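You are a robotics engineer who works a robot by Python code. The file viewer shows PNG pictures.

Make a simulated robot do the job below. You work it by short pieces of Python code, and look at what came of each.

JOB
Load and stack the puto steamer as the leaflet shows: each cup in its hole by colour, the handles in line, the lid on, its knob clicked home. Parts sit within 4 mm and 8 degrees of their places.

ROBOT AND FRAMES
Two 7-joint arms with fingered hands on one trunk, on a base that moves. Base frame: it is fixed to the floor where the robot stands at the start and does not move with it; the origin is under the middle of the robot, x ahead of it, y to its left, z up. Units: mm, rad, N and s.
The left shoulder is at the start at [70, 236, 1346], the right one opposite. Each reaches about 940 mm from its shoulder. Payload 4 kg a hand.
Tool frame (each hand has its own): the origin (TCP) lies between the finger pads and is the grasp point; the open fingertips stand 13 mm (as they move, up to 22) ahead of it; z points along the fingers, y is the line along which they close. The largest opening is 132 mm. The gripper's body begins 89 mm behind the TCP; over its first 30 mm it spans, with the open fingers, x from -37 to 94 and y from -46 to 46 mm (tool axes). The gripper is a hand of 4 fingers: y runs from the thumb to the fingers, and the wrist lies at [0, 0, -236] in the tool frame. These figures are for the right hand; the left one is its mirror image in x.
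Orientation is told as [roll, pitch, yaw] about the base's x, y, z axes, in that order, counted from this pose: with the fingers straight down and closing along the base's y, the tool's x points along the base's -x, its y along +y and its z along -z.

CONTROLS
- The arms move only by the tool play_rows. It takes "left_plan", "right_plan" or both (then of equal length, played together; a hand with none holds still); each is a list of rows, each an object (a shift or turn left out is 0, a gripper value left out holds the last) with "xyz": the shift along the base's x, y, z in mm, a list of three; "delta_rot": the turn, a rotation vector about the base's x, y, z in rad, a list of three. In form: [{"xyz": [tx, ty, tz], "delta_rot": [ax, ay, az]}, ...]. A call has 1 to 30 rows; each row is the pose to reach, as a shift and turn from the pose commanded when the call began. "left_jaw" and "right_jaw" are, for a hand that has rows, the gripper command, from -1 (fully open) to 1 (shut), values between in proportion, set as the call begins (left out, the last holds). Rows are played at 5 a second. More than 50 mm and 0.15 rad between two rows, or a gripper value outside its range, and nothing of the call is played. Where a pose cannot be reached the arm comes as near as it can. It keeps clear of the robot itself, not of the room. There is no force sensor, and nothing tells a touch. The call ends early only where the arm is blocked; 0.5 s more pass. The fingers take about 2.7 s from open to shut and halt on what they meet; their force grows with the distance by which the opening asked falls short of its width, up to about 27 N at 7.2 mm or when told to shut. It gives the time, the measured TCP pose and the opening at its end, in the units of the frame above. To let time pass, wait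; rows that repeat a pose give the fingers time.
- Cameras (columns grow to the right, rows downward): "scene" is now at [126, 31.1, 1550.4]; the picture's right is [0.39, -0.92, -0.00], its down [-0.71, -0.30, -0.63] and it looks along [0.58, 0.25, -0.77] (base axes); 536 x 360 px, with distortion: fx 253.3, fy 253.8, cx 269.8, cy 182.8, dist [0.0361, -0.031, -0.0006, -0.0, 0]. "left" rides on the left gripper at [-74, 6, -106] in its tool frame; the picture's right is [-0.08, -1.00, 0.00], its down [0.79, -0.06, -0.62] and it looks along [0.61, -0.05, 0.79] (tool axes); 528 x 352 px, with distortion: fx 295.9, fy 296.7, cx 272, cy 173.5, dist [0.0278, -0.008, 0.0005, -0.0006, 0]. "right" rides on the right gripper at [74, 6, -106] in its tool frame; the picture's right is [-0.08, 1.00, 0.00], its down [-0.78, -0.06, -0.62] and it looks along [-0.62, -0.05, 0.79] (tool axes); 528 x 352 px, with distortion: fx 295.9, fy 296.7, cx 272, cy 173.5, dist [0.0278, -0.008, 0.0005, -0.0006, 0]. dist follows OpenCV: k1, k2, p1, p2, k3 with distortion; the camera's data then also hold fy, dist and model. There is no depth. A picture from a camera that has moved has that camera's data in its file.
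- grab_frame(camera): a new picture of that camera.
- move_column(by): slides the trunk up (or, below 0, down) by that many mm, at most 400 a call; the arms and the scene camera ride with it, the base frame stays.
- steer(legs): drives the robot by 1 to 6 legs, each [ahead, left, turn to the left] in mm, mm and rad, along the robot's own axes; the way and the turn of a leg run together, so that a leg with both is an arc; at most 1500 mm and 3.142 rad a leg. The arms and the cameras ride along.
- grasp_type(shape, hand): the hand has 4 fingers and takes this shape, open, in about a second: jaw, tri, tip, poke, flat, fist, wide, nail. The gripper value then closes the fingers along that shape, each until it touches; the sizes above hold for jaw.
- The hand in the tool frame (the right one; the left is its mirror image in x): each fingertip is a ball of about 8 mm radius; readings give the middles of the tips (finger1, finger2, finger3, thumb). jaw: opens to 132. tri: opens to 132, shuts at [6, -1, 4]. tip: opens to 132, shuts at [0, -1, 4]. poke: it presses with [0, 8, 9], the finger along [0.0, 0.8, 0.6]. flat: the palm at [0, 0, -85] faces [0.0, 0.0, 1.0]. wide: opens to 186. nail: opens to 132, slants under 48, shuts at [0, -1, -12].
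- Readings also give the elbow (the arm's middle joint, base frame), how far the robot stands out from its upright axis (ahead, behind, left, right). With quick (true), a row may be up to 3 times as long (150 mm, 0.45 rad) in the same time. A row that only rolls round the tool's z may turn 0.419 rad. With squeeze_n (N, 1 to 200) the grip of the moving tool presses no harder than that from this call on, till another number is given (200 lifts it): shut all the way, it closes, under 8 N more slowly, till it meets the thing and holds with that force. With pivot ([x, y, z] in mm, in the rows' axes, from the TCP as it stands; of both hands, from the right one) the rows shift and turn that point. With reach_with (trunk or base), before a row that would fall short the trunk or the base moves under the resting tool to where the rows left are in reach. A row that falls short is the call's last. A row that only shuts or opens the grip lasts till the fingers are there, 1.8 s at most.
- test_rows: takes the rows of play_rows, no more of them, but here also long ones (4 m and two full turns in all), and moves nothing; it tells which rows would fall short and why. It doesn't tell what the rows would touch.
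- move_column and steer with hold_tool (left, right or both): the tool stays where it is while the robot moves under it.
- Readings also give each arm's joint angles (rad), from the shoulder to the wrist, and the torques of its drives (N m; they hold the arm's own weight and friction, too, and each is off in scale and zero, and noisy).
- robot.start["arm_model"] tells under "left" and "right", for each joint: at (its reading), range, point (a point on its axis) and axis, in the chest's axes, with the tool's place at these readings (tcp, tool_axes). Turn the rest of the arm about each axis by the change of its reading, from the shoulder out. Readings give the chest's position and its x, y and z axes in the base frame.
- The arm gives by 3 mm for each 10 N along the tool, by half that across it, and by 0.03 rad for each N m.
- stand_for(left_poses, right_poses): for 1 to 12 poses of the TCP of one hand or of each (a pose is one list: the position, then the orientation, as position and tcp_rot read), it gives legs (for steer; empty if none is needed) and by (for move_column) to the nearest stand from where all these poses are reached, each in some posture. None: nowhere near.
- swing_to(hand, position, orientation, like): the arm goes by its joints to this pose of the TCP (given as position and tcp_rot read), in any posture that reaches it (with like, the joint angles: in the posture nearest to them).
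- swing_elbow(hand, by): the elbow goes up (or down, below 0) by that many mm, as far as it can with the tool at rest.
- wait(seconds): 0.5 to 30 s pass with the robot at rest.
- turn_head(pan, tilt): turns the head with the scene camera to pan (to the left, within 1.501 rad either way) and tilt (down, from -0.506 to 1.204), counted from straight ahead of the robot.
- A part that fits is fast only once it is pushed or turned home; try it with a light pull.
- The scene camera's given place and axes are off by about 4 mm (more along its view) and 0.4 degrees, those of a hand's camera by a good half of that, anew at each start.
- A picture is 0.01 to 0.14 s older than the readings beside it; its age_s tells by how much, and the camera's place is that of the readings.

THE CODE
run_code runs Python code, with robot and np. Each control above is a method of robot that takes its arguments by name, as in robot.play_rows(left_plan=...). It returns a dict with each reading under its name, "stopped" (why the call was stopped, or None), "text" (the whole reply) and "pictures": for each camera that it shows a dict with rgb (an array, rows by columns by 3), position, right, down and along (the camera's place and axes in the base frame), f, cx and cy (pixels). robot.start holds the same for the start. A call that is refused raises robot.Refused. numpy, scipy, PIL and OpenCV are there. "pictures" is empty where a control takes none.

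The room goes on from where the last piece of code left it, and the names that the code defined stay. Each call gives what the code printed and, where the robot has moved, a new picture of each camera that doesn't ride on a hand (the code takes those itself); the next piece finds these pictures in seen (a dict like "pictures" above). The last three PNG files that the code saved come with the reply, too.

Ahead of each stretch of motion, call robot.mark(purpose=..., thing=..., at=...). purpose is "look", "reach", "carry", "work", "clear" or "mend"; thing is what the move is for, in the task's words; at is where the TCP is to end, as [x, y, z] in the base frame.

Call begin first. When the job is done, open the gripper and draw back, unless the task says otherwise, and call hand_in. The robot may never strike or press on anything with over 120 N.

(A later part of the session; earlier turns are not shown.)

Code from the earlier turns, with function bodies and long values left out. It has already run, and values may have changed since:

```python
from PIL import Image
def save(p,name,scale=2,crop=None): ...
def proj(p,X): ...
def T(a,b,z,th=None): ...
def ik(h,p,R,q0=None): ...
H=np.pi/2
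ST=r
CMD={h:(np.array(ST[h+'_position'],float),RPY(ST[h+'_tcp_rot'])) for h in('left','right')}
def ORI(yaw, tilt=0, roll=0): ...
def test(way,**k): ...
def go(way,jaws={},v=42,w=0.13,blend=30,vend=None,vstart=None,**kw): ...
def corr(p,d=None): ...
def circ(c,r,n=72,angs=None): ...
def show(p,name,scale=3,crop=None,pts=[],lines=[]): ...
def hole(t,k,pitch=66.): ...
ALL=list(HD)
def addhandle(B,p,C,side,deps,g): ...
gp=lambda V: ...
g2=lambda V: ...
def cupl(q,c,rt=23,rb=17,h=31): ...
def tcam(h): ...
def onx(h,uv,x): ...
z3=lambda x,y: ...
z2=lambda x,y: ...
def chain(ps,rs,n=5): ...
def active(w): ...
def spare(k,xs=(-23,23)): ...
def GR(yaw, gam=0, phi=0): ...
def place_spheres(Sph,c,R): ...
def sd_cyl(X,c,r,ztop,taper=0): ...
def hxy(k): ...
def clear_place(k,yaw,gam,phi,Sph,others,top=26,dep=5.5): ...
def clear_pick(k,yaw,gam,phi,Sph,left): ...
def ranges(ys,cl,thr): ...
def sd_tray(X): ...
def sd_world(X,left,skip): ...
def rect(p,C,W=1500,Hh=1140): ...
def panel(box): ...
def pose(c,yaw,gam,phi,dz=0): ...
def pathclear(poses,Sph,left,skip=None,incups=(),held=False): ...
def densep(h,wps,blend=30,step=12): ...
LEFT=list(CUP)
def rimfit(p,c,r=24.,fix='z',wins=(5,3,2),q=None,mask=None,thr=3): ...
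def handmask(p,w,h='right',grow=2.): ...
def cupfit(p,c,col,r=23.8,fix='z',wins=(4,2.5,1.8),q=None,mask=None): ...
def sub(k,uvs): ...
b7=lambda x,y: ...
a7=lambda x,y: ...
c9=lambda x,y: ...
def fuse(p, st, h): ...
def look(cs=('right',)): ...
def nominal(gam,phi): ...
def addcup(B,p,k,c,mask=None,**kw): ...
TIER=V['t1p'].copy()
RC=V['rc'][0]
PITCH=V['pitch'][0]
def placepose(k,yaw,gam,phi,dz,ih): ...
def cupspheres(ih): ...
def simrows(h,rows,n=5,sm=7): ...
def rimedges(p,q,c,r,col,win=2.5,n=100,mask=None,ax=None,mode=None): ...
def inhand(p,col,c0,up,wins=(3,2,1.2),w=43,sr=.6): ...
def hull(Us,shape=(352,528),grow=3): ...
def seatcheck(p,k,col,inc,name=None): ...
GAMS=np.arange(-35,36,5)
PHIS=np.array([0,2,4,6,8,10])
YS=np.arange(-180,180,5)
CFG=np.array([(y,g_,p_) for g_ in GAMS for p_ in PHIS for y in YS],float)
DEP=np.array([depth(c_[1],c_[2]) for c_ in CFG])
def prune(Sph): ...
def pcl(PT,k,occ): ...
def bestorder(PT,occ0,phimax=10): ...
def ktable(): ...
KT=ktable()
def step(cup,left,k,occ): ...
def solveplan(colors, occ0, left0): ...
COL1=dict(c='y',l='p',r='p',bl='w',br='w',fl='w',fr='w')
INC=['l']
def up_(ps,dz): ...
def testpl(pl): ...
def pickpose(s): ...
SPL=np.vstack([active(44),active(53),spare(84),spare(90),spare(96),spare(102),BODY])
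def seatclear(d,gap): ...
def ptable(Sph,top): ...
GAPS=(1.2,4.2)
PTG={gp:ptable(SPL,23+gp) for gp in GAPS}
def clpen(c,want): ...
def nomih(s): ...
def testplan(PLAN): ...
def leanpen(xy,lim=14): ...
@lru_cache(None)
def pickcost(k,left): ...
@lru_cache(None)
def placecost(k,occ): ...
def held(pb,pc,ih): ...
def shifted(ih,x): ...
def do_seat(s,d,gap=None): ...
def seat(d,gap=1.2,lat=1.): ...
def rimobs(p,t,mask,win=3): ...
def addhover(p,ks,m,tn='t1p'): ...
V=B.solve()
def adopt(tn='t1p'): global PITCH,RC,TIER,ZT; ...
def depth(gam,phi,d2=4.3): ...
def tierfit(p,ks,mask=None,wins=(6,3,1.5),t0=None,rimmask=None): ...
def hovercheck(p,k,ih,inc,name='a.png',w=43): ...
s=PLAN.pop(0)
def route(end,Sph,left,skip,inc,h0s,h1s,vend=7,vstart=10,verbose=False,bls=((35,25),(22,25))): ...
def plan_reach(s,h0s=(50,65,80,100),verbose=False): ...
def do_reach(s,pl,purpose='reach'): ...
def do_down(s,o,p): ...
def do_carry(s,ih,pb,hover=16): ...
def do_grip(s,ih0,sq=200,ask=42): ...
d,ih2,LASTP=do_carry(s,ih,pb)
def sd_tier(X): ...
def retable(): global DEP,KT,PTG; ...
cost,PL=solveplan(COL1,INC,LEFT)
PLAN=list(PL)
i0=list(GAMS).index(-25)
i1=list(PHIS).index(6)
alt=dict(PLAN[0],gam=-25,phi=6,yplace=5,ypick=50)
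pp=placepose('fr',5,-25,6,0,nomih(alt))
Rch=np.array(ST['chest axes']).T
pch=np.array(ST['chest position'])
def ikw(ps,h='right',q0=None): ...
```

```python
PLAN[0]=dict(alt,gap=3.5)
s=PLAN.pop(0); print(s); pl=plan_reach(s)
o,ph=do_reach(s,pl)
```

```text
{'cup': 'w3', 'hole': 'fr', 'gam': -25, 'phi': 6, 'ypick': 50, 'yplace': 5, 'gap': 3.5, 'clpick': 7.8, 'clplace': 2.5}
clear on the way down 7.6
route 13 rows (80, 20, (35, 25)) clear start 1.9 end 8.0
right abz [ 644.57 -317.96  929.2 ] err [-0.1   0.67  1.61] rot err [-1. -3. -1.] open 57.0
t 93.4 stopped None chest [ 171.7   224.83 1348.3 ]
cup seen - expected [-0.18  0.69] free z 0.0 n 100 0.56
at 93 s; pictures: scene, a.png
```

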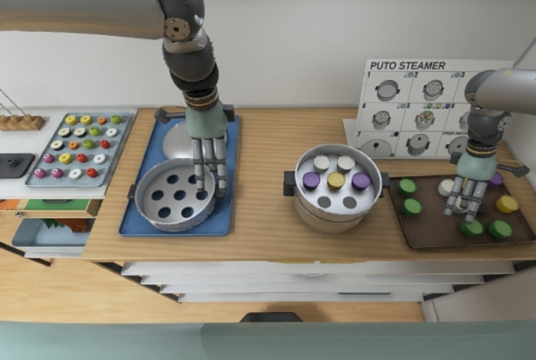

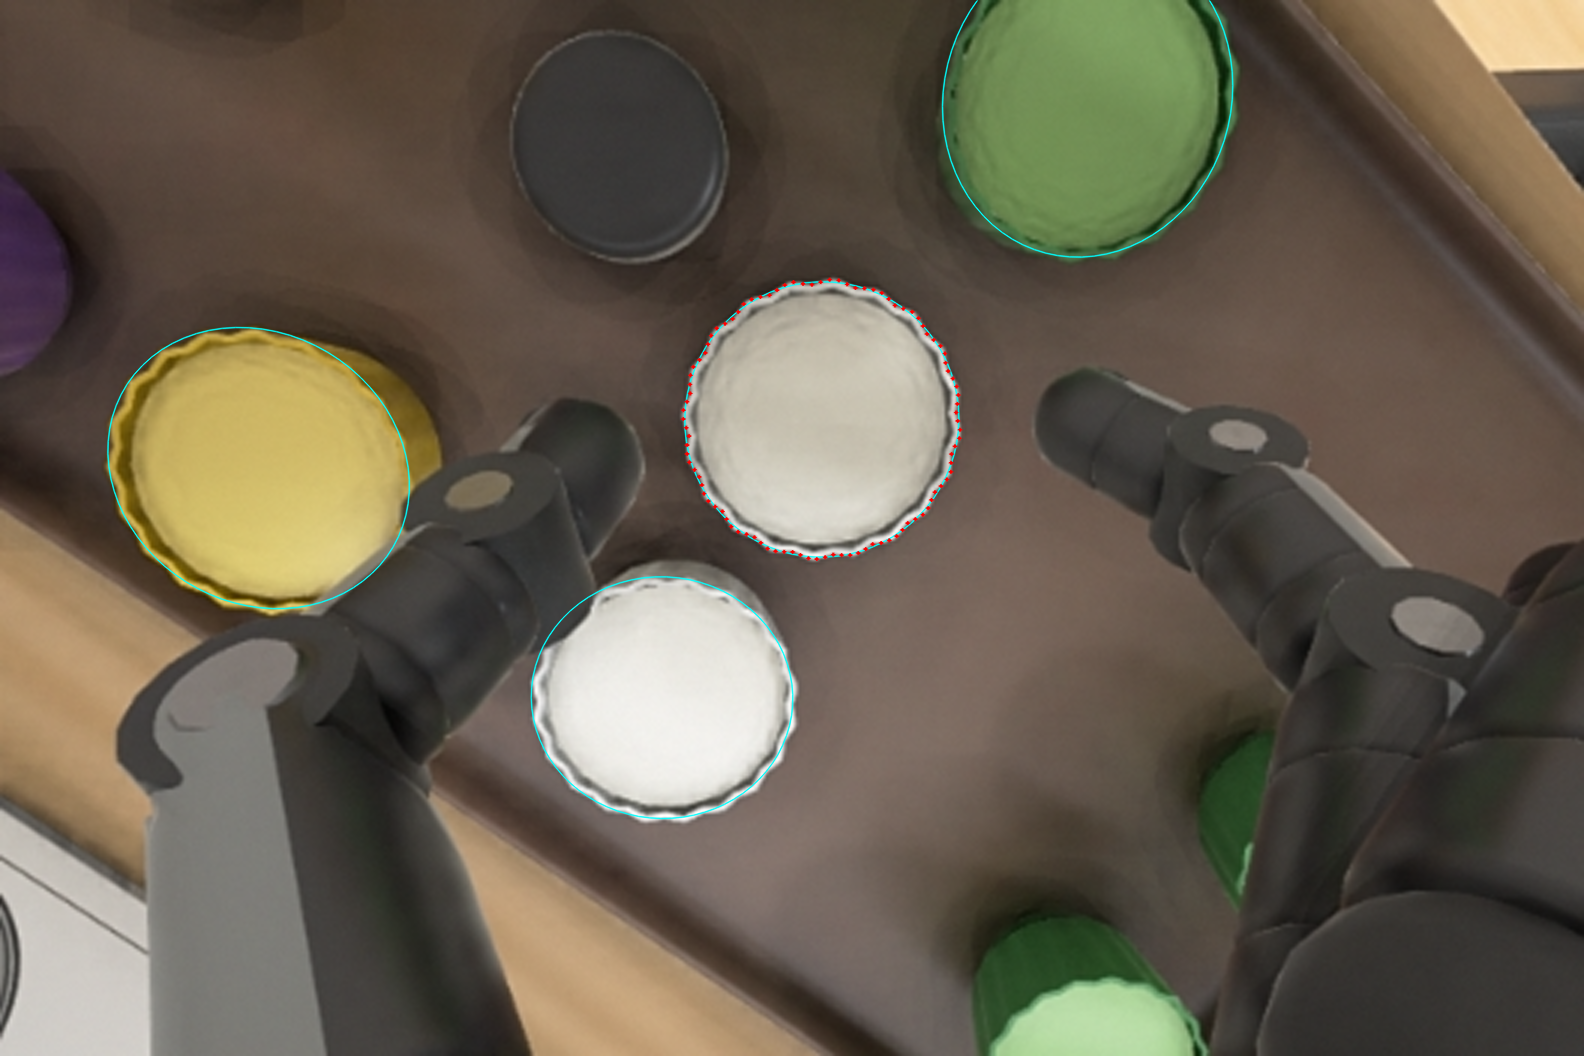

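```python
ih0,pa=do_down(s,o,ph); ih,pb=do_grip(s,ih0)
d,ih2,LASTP=do_carry(s,ih,pb)
```

```text
right abz [ 643.97 -318.57  894.8 ] err [-0.46 -0.61 -0.44] rot err [-1. -3. -1.] open 57.0
t 94.7 stopped None chest [ 173.74  226.22 1351.2 ]
cup vs pinch: across -0.4 along 0.0 up 0.5 n 160 [0.01 0.07]
right abz [ 644.29 -318.83  894.6 ] err [-0.14 -0.86 -0.64] rot err [-1. -3. -1.] open 42.0
t 96.2 stopped None chest [ 173.79  226.08 1351.3 ]
gripped [ 2.34  0.19 -2.64] vs nominal [-0.3  -0.21 -1.2 ] tilt [-0.45  0.27] spare [22.5, 88.8, -0.7] [-23.3, 91.1, -3.4]
route 17 rows (90, 72, (45, 28)) clear start 0.5 end 7.9
right abz [615.04  19.83 993.  ] err [ 0.26 -1.32 -1.37] rot err [-1.  3. -1.] open 41.8
t 100.9 stopped None chest [ 173.04  225.87 1350.7 ]
image shift px [ 0.43  2.29 -0.01 -0.03  0.22 -0.32] match 0.93
spare [23.5, 90.5, -2.2] [-23.6, 90.2, -2.7]
tier seen dt [ 0.5  -0.76  0.25  0.04] res 0.11 {'fl': 34, 'rim': 84} | hole-foot [-0.94  0.78 -7.08] tilt [ 0.47 -0.33]
clear at seat (grip, open, spare 78..102) [8.0, 5.4, 4.8, 2.9, 3.0, 4.1, 8.2]
at 101 s; pictures: scene, a.png
```

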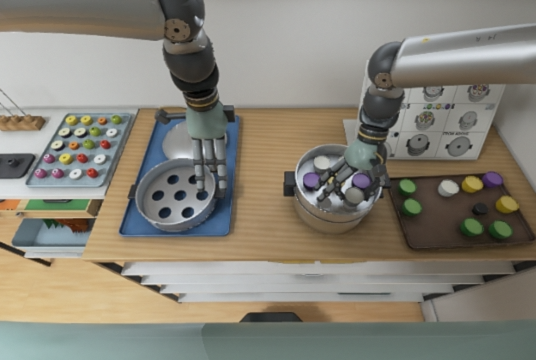

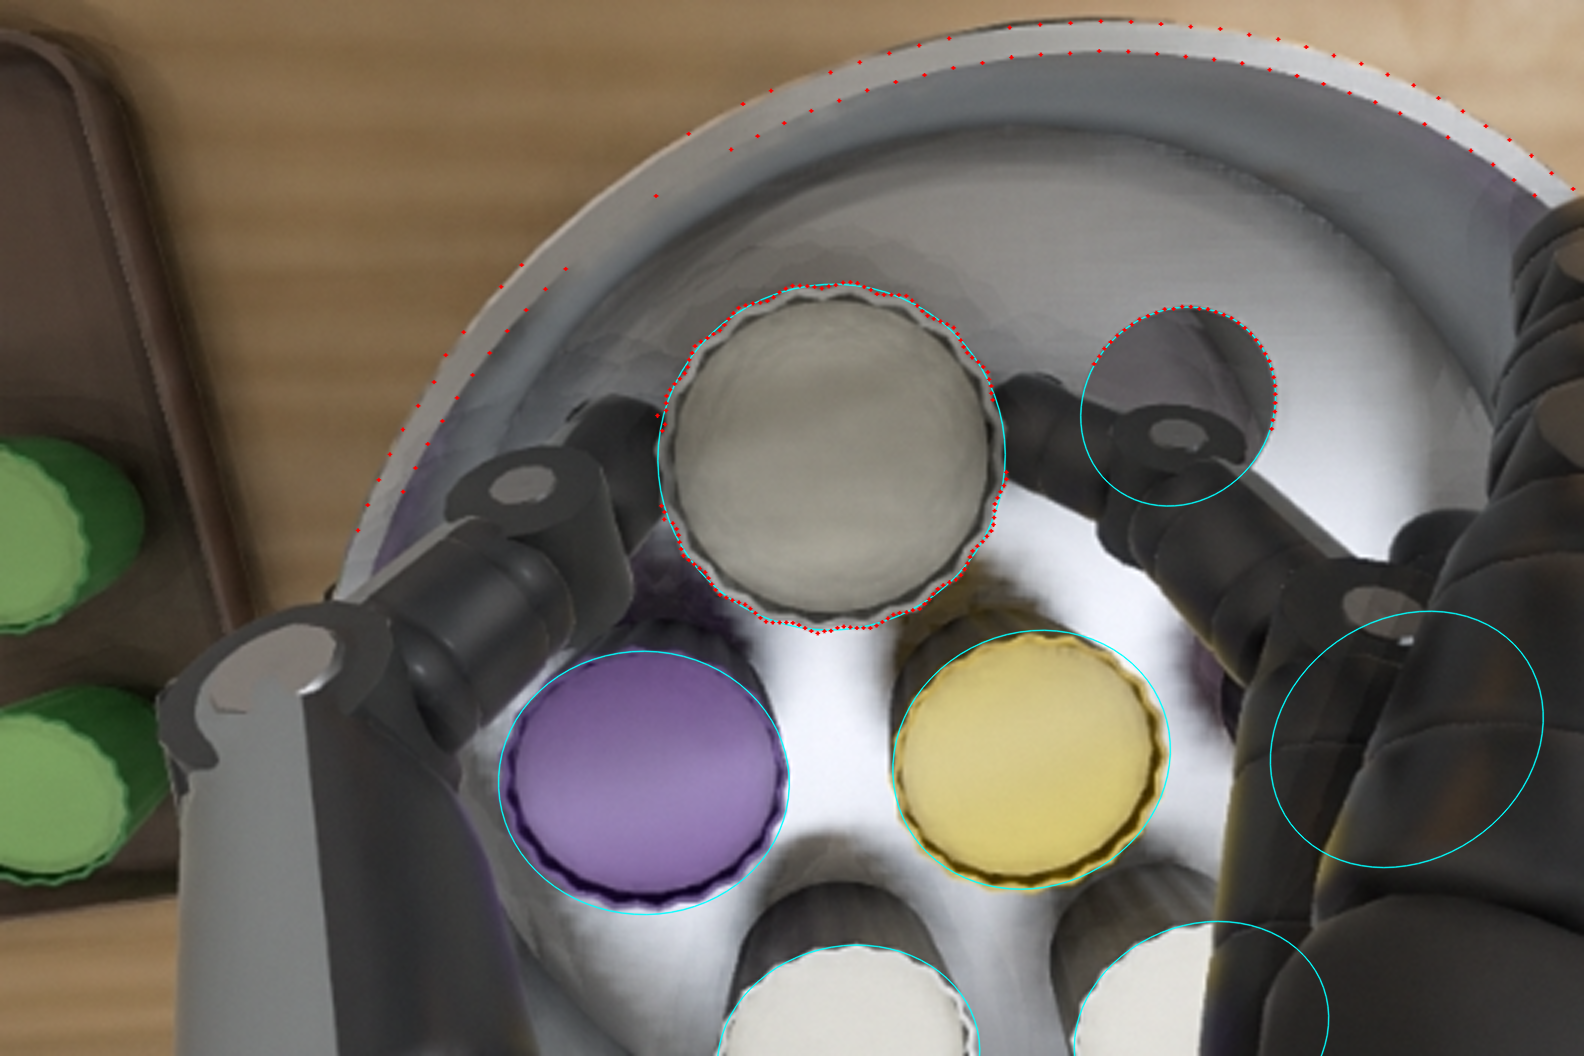

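```python
Pl=look(('left',))['left']; ql=corr(Pl); pt,Rt=LASTP['tcp']; cw=pt+Rt@ih2[0]
Image.fromarray(np.hstack([show(Pl,None,9,(170,250,255,335)),show(Pl,None,9,(170,250,255,335),lines=[proj(ql,circ(cw-[0,0,dz],rr)) for dz,rr in((0,RC),(23,20.7),(32,16))]+[proj(ql,circ(hole(TIER,'fr',PITCH),18.16))])])).save('b.png')
Image.fromarray(np.hstack([show(pb,None,5,(200,75,355,225)),show(LASTP,None,5,(200,75,355,225))])).save('c.png')
```

```text
at 101 s; pictures: b.png, c.png
```

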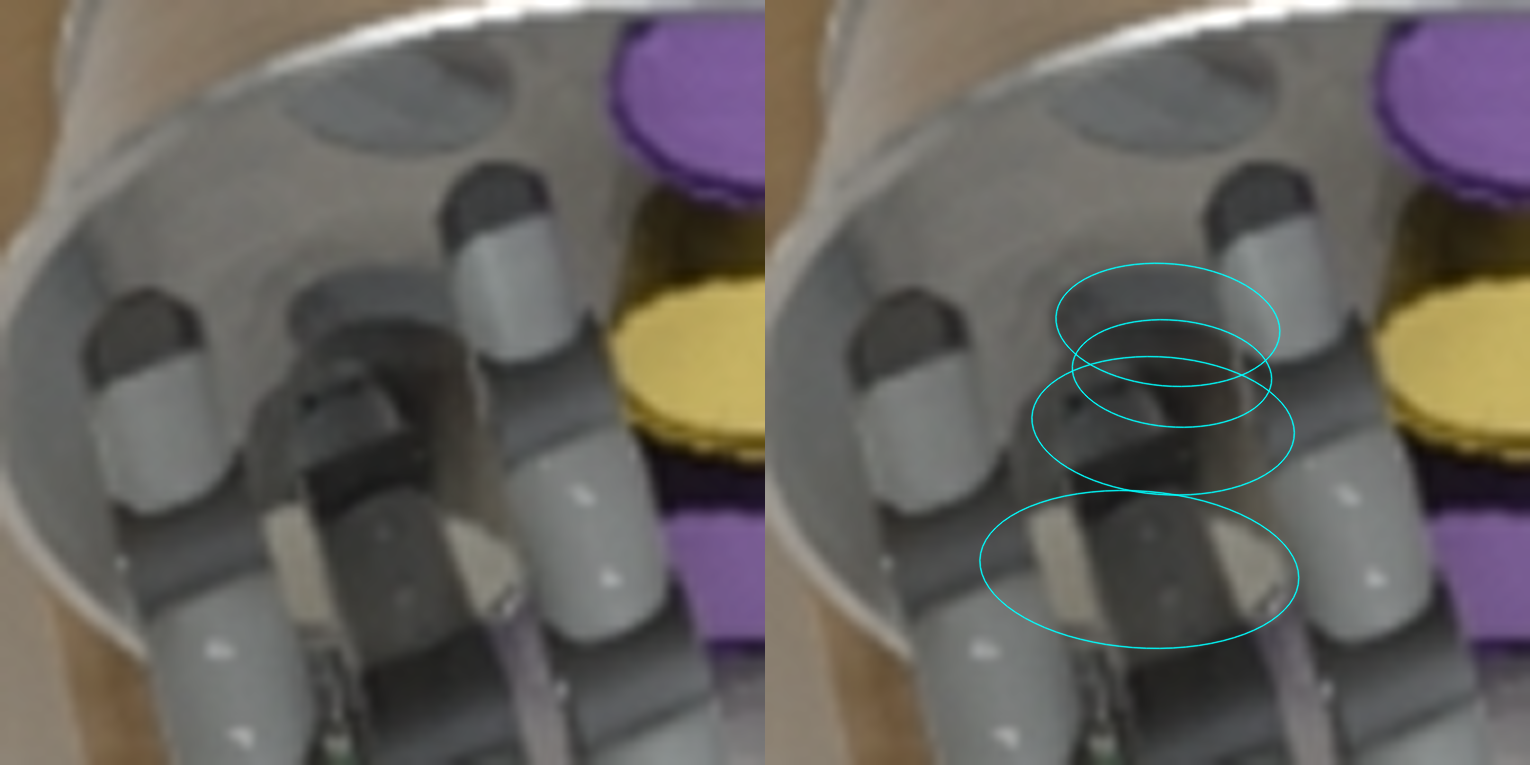

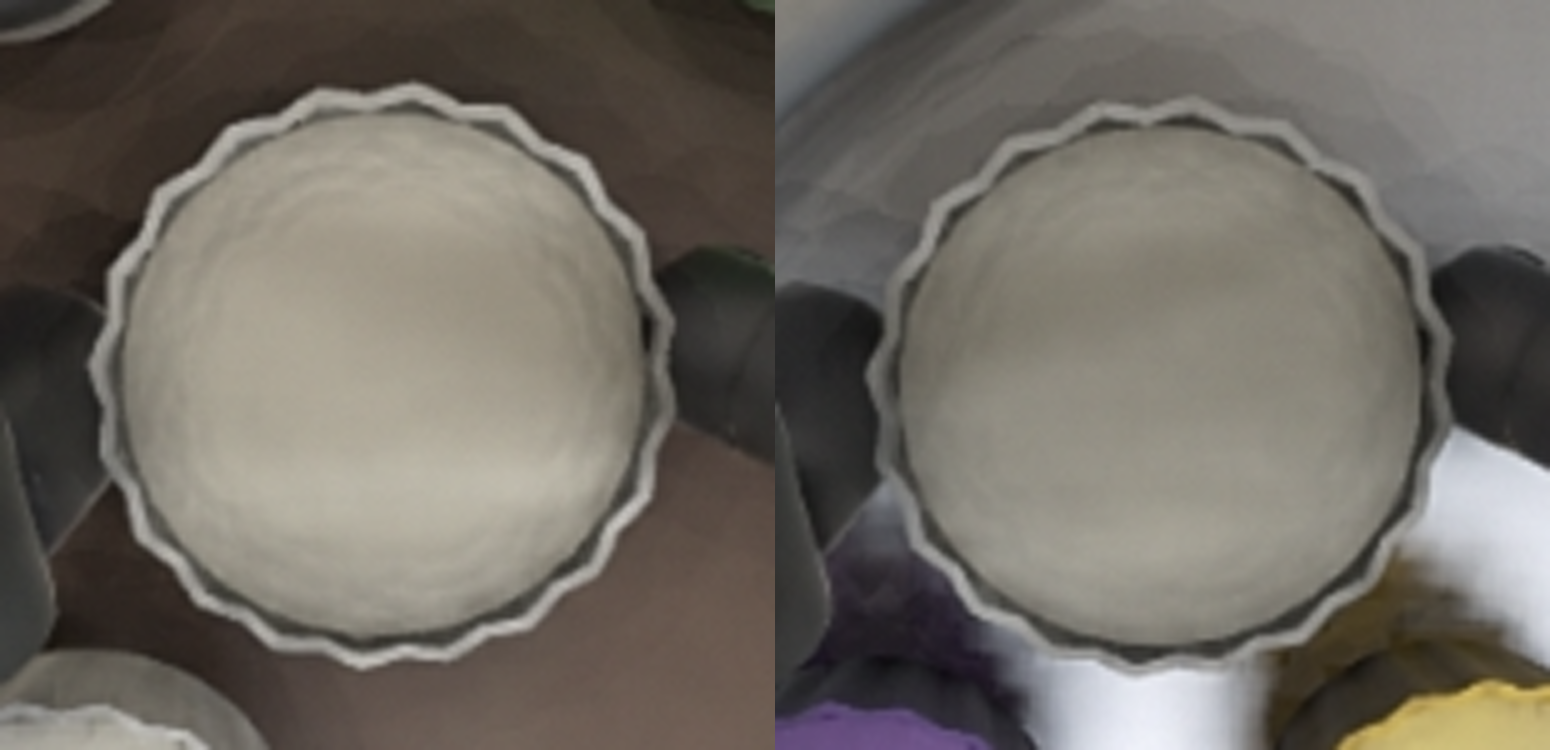

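```python
d=d+T(0.5,0,0)
Pn=do_seat(s,d)
```

```text
right abz [614.33  20.7  979.9 ] err [-0.48  0.12 -1.17] rot err [-1.  3. -1.] open 41.8
t 102.0 stopped None chest [ 172.95  225.91 1350.7 ]
[23.2, 88.4, -0.1] [-22.0, 88.2, -2.4]
right abz [613.9   20.46 981.4 ] err [-0.92 -0.13  0.33] rot err [-1.  3. -1.] open 52.5
t 103.5 stopped None chest [ 172.95  225.91 1350.7 ]
at 103 s; pictures: scene, b.png, c.png
```

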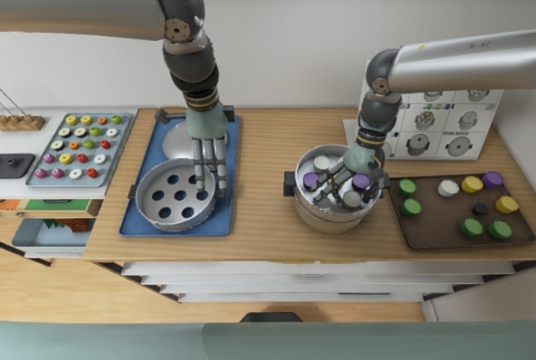

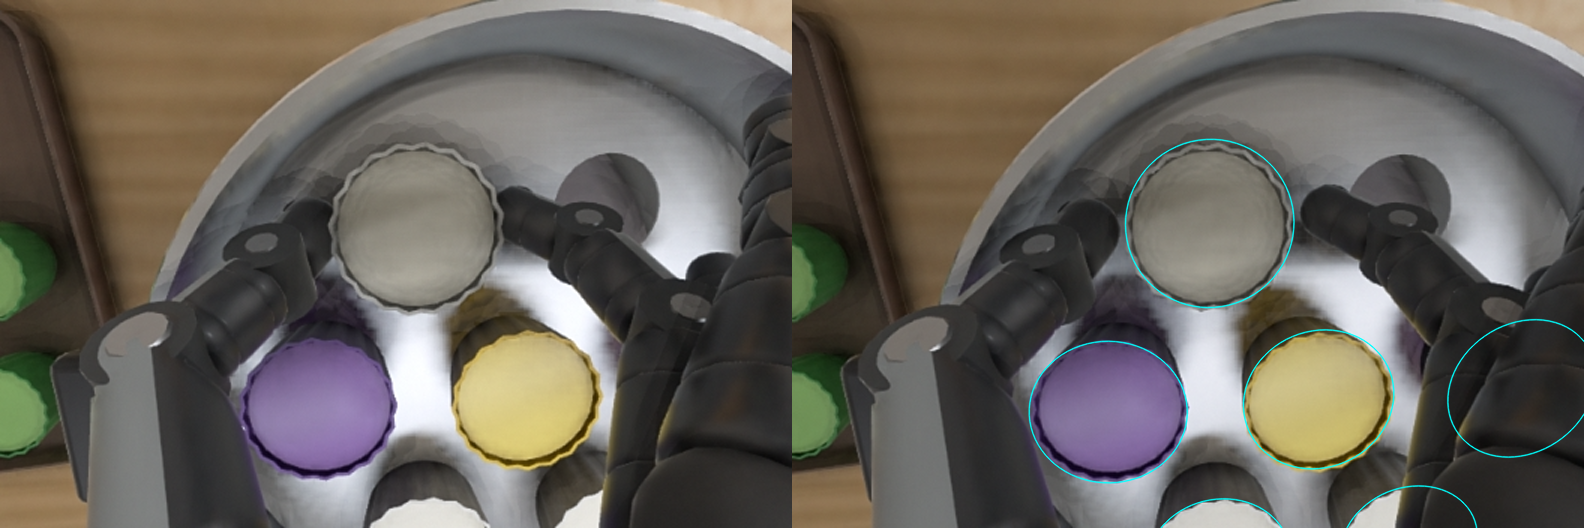

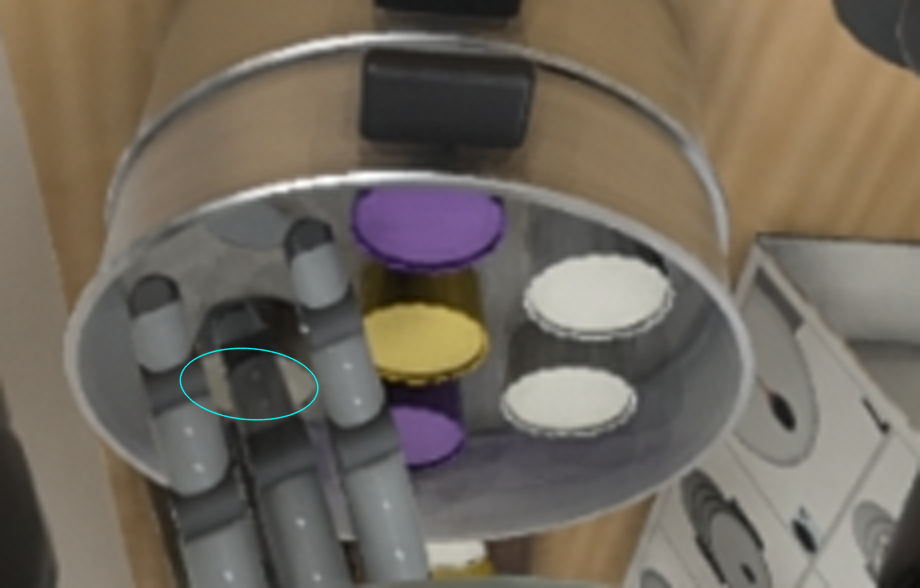

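```python
s=PLAN.pop(0); i0=list(GAMS).index(s['gam']); i1=list(PHIS).index(s['phi']); print(ranges(YS,pickcost('w2',tuple(LEFT))[2][i0,i1],6))
print(s); pl=plan_reach(s)
o,ph=do_reach(s,pl)
```

```text
-180..-175(10.0) -125..-25(10.0) 30..65(10.0) 130..140(8.7) 170..175(10.0)
{'cup': 'w2', 'hole': 'fl', 'gam': -20, 'phi': 10, 'ypick': 140, 'yplace': 150, 'gap': 4.2, 'clpick': 7.2, 'clplace': 2.0}
clear on the way down 7.0
route 24 rows (80, 20, (35, 25)) clear start 3.1 end 8.0
right abz [ 700.57 -302.67  925.7 ] err [0.52 1.57 0.04] rot err [ 0.  2. -4.] open 56.3
t 109.4 stopped None chest [ 170.68  225.5  1348.4 ]
cup seen - expected [-0.06 -0.23] free z -0.1 n 100 0.56
at 109 s; pictures: scene, a.png
```

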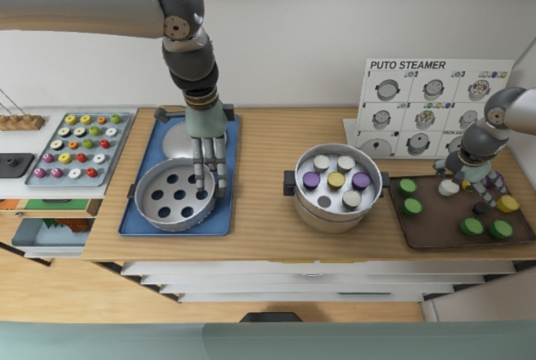

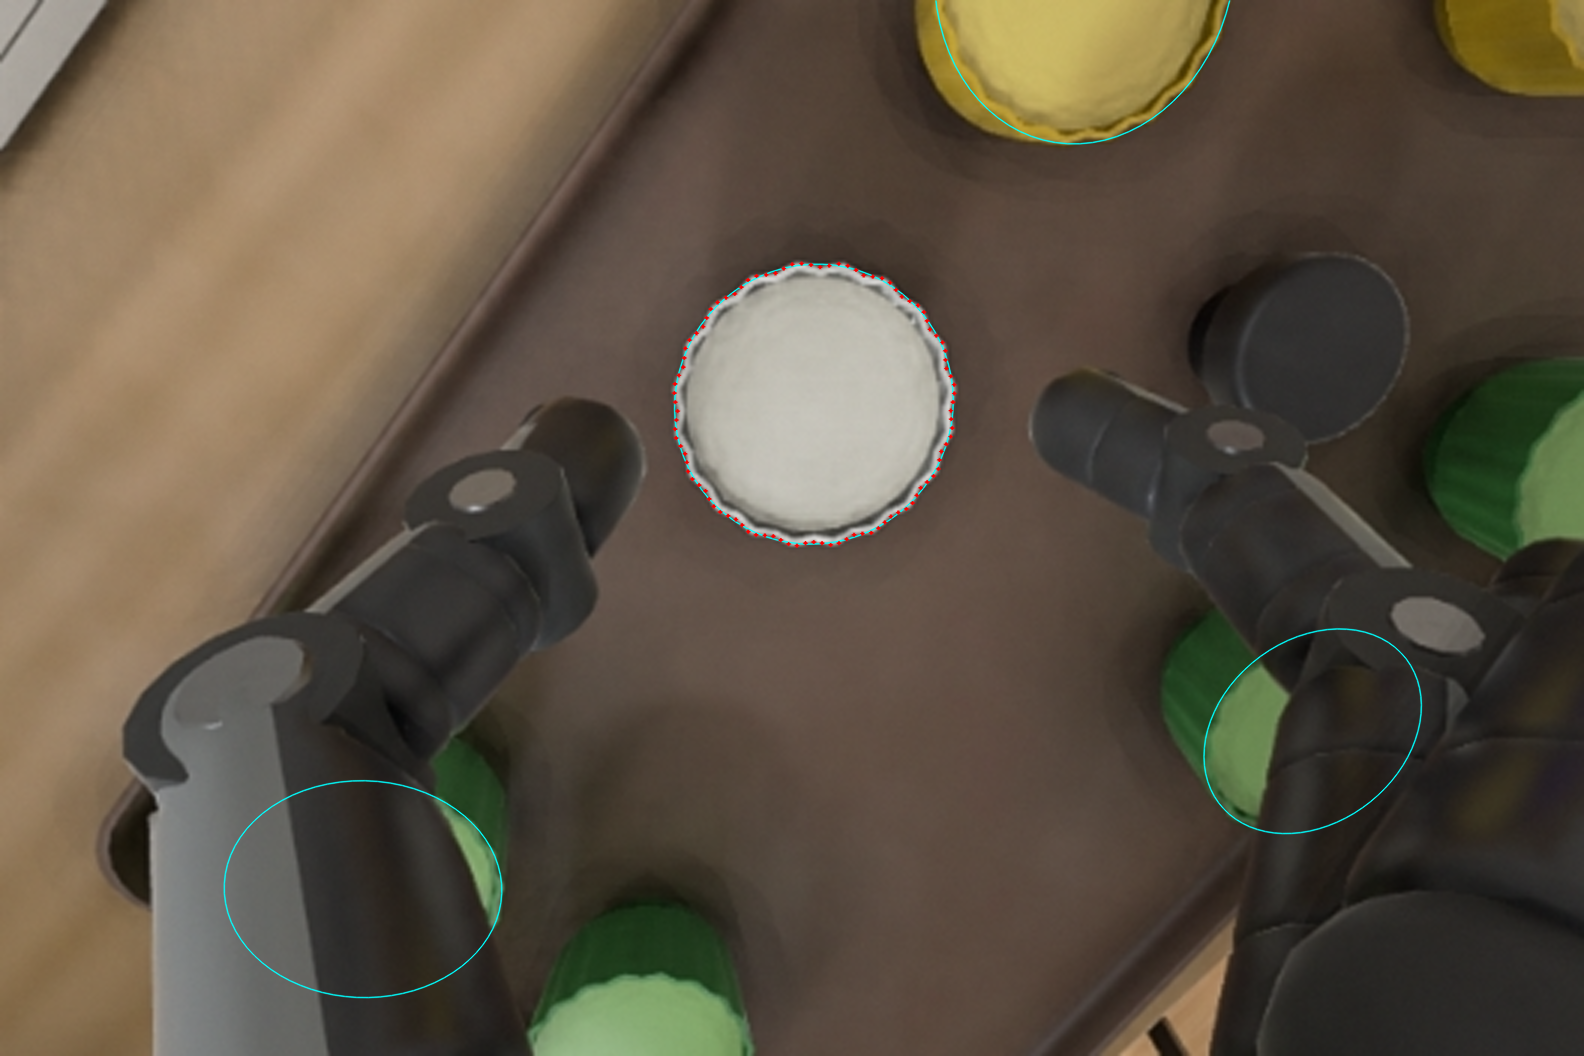

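```python
ih0,pa=do_down(s,o,ph); ih,pb=do_grip(s,ih0)
d,ih2,LASTP=do_carry(s,ih,pb)
Pl=look(('left',))['left']; save(Pl,'b.png',6,(150,215,380,352))
```

```text
right abz [ 699.54 -304.73  892.9 ] err [-0.3   0.07 -0.65] rot err [ 0.  2. -4.] open 56.3
t 110.8 stopped None chest [ 172.5   224.91 1353.3 ]
cup vs pinch: across -0.2 along 0.5 up 0.5 n 160 [0.09 0.18]
right abz [ 699.37 -304.87  893.  ] err [-0.47 -0.07 -0.55] rot err [ 0.  2. -4.] open 42.8
t 112.1 stopped None chest [ 172.37  224.86 1353.3 ]
gripped [ 3.24  1.1  -4.62] vs nominal [ 0.4  -0.05 -1.14] tilt [-0.88  0.2 ] spare [23.0, 91.1, -2.5] [-22.8, 89.6, -2.6]
route 19 rows (120, 72, (45, 28)) clear start 0.9 end 5.2
right abz [615.36  90.44 992.8 ] err [1.3  2.13 0.61] rot err [-5.  2. -0.] open 42.2
t 116.4 stopped None chest [ 171.93  227.79 1350.7 ]
image shift px [-0.13 -0.57  0.25 -0.12  0.21  0.05] match 0.89
spare [23.2, 94.7, -5.9] [-23.1, 93.8, -4.8]
tier seen dt [0.35 0.59 0.91 0.  ] res 0.11 {'rim': 87} | hole-foot [-1.05 -1.52 -7.45] tilt [0.14 1.08]
clear at seat (grip, open, spare 78..102) [4.6, 3.7, 0.2, 1.0, 1.1, 4.9, 11.3]
at 116 s; pictures: scene, a.png, b.png
```

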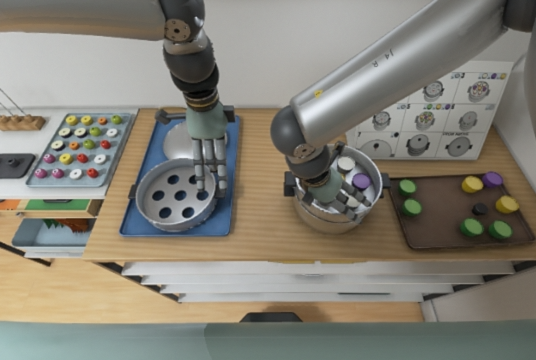

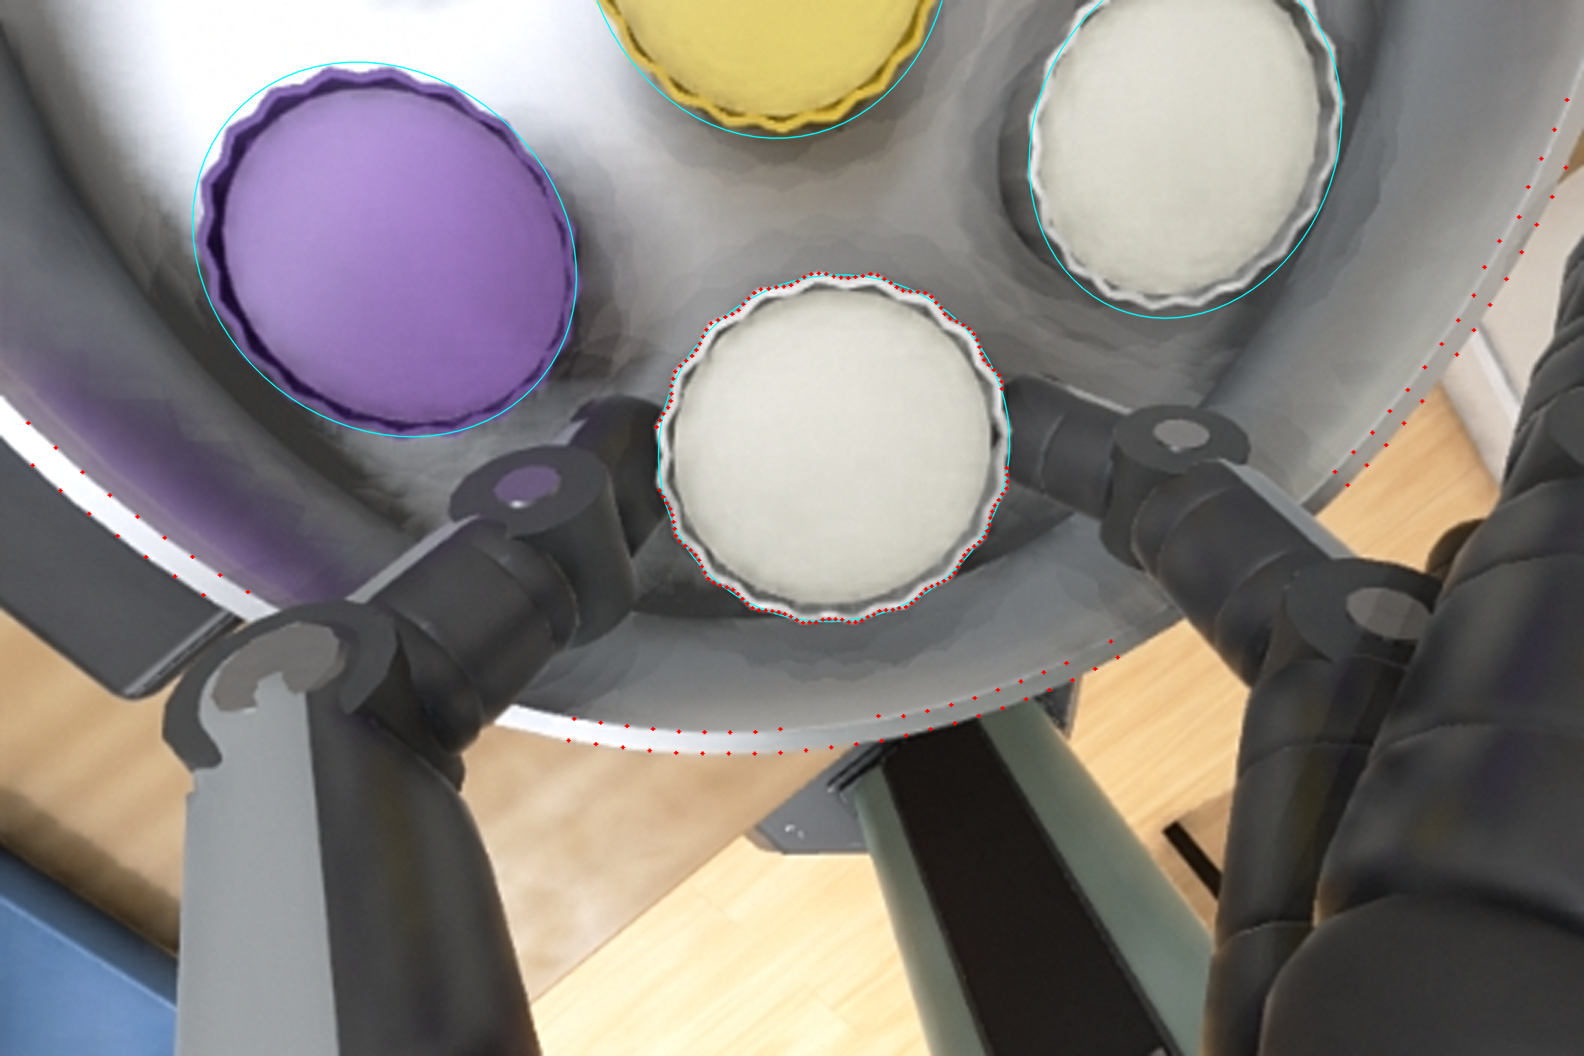

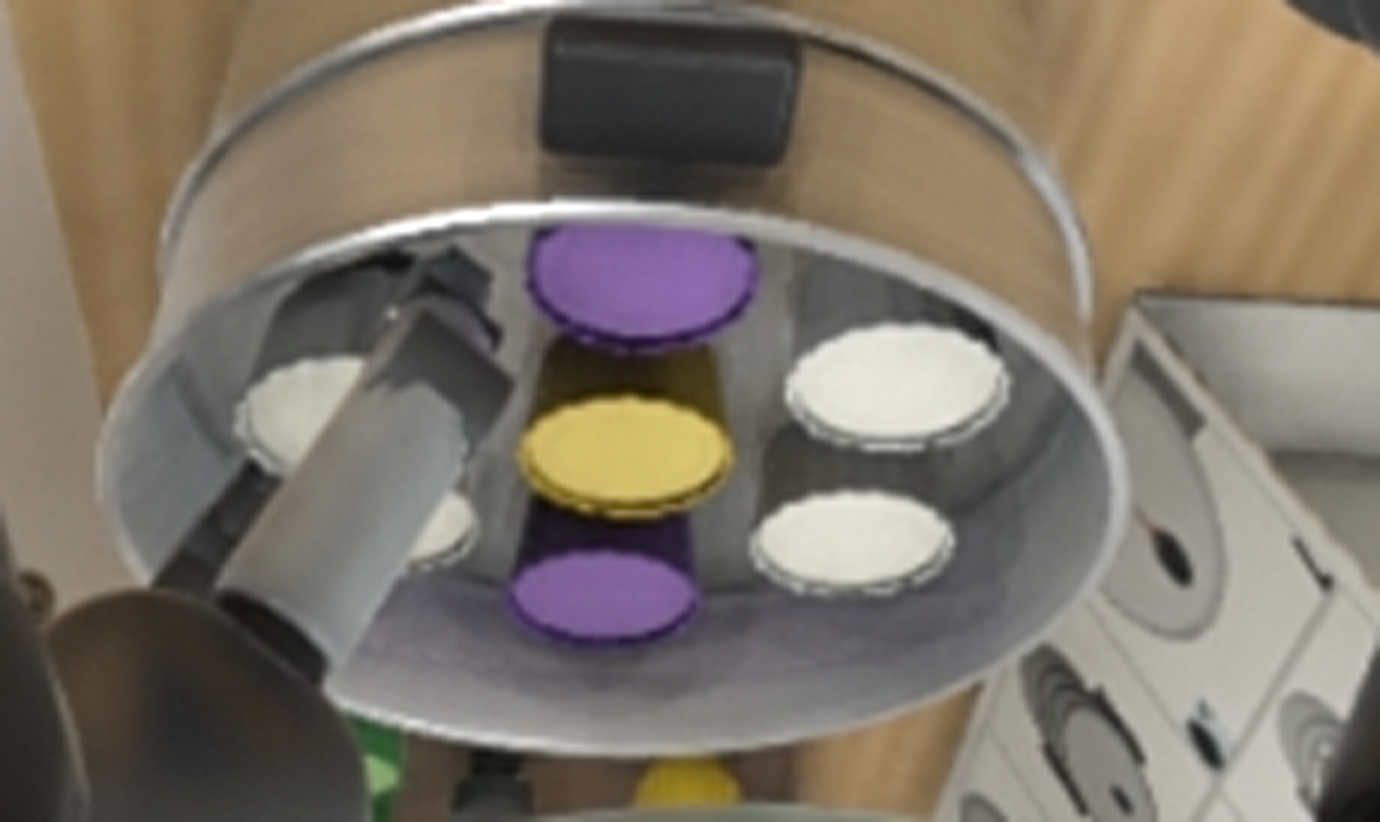

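```python
Pn=do_seat(s,d,gap=4.0)
```

```text
right abz [614.08  90.03 980.2 ] err [0.09 1.36 0.11] rot err [-4. -1.  4.] open 43.6
t 118.3 stopped None chest [ 171.7   227.78 1350.7 ]
[22.8, 100.2, -9.5] [-23.0, 98.0, -7.6]
right abz [613.26  89.41 979.7 ] err [-0.74  0.75 -0.39] rot err [-2.  0.  4.] open 52.8
t 119.8 stopped None chest [ 171.7   227.78 1350.7 ]
at 120 s; pictures: scene, b.png, c.png
```

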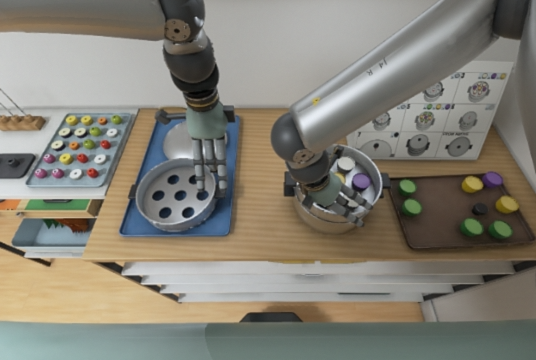

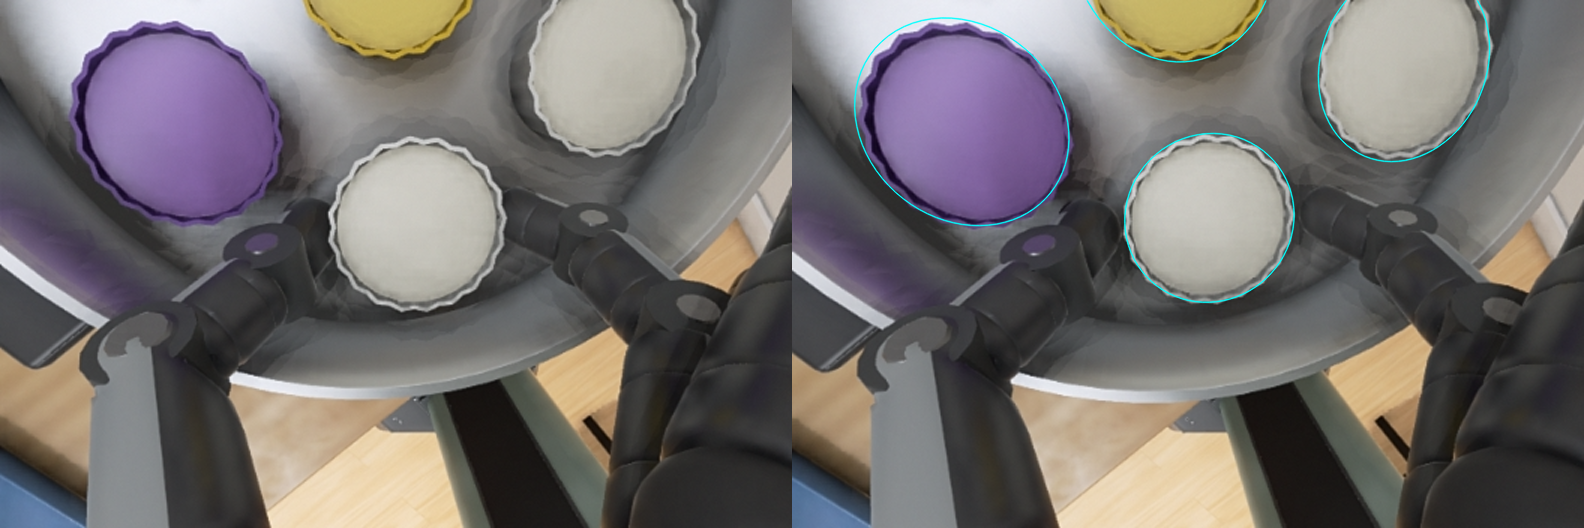

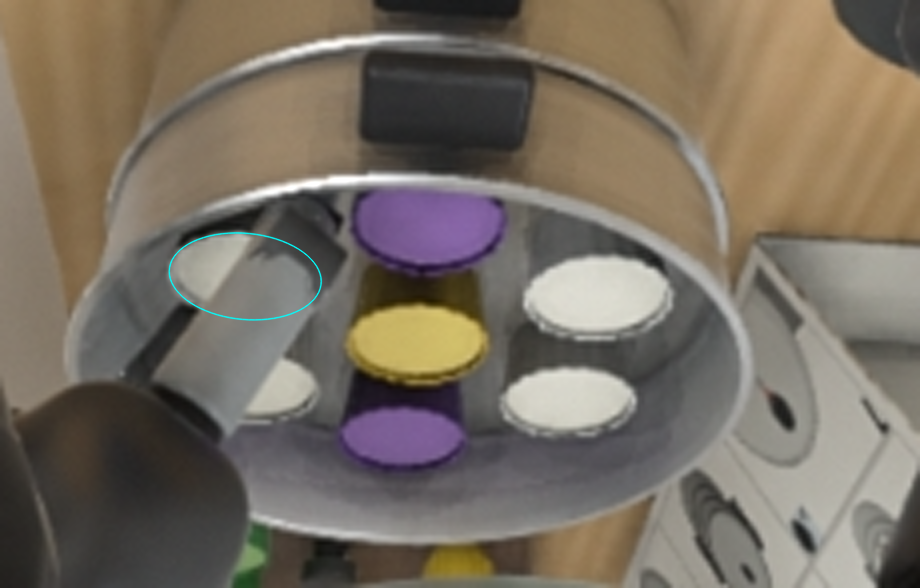

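```python
r=go({'right':[up_(CMD['right'],65)]},v=30,vstart=10)
Pn=look(('right','left','scene'))
def ov(p,name,scale,crop=None,t=None):
    q=corr(p); t=TIER if t is None else t
    return show(p,name,scale,crop,lines=[proj(q,circ(hole(t,k,PITCH)+[0,0,23],RC)) for k in ALL])
ov(Pn['right'],'a.png',2.5); ov(Pn['left'],'b.png',6,(150,215,380,352))
t2=V['t2'].copy(); print(t2,V['t1'])
dz2=-51.8
gl=(T(676.1+.3,627.3,963.5+dz2),ORI(H)); gr=(T(677.2,375.6,964+dz2),ORI(H))
way={'right':[(T(660,250,1050),ORI(H+.3,.1)),up_(gr,60)],'left':[(T(676,560,1060),ORI(H)),up_(gl,60)]}
r=test({h:way[h]+[g_] for h,g_ in(('right',gr),('left',gl))},blend=[70,0])
```

```text
right abz [ 613.91   88.68 1045.4 ] err [-0.08  0.01  0.31] rot err [-2.  0.  4.] open 52.5
t 121.1 stopped None chest [ 172.48  227.55 1350.  ]
[677.09 501.82 886.95   0.17] [677.79 501.57 938.12   0.12]
13 rows: every row is in reach
left fingertips at the last pose, as now bent (base frame): [[262.0, 829.0, 921.0], [323.0, 831.0, 907.0], [280.0, 787.0, 921.0], [401.0, 867.0, 909.0]]
right fingertips at the last pose, as now bent (base frame): [[381.0, 556.0, 924.0], [434.0, 605.0, 907.0], [363.0, 598.0, 924.0], [498.0, 634.0, 908.0]]
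at 121 s; pictures: scene, a.png, b.png
```

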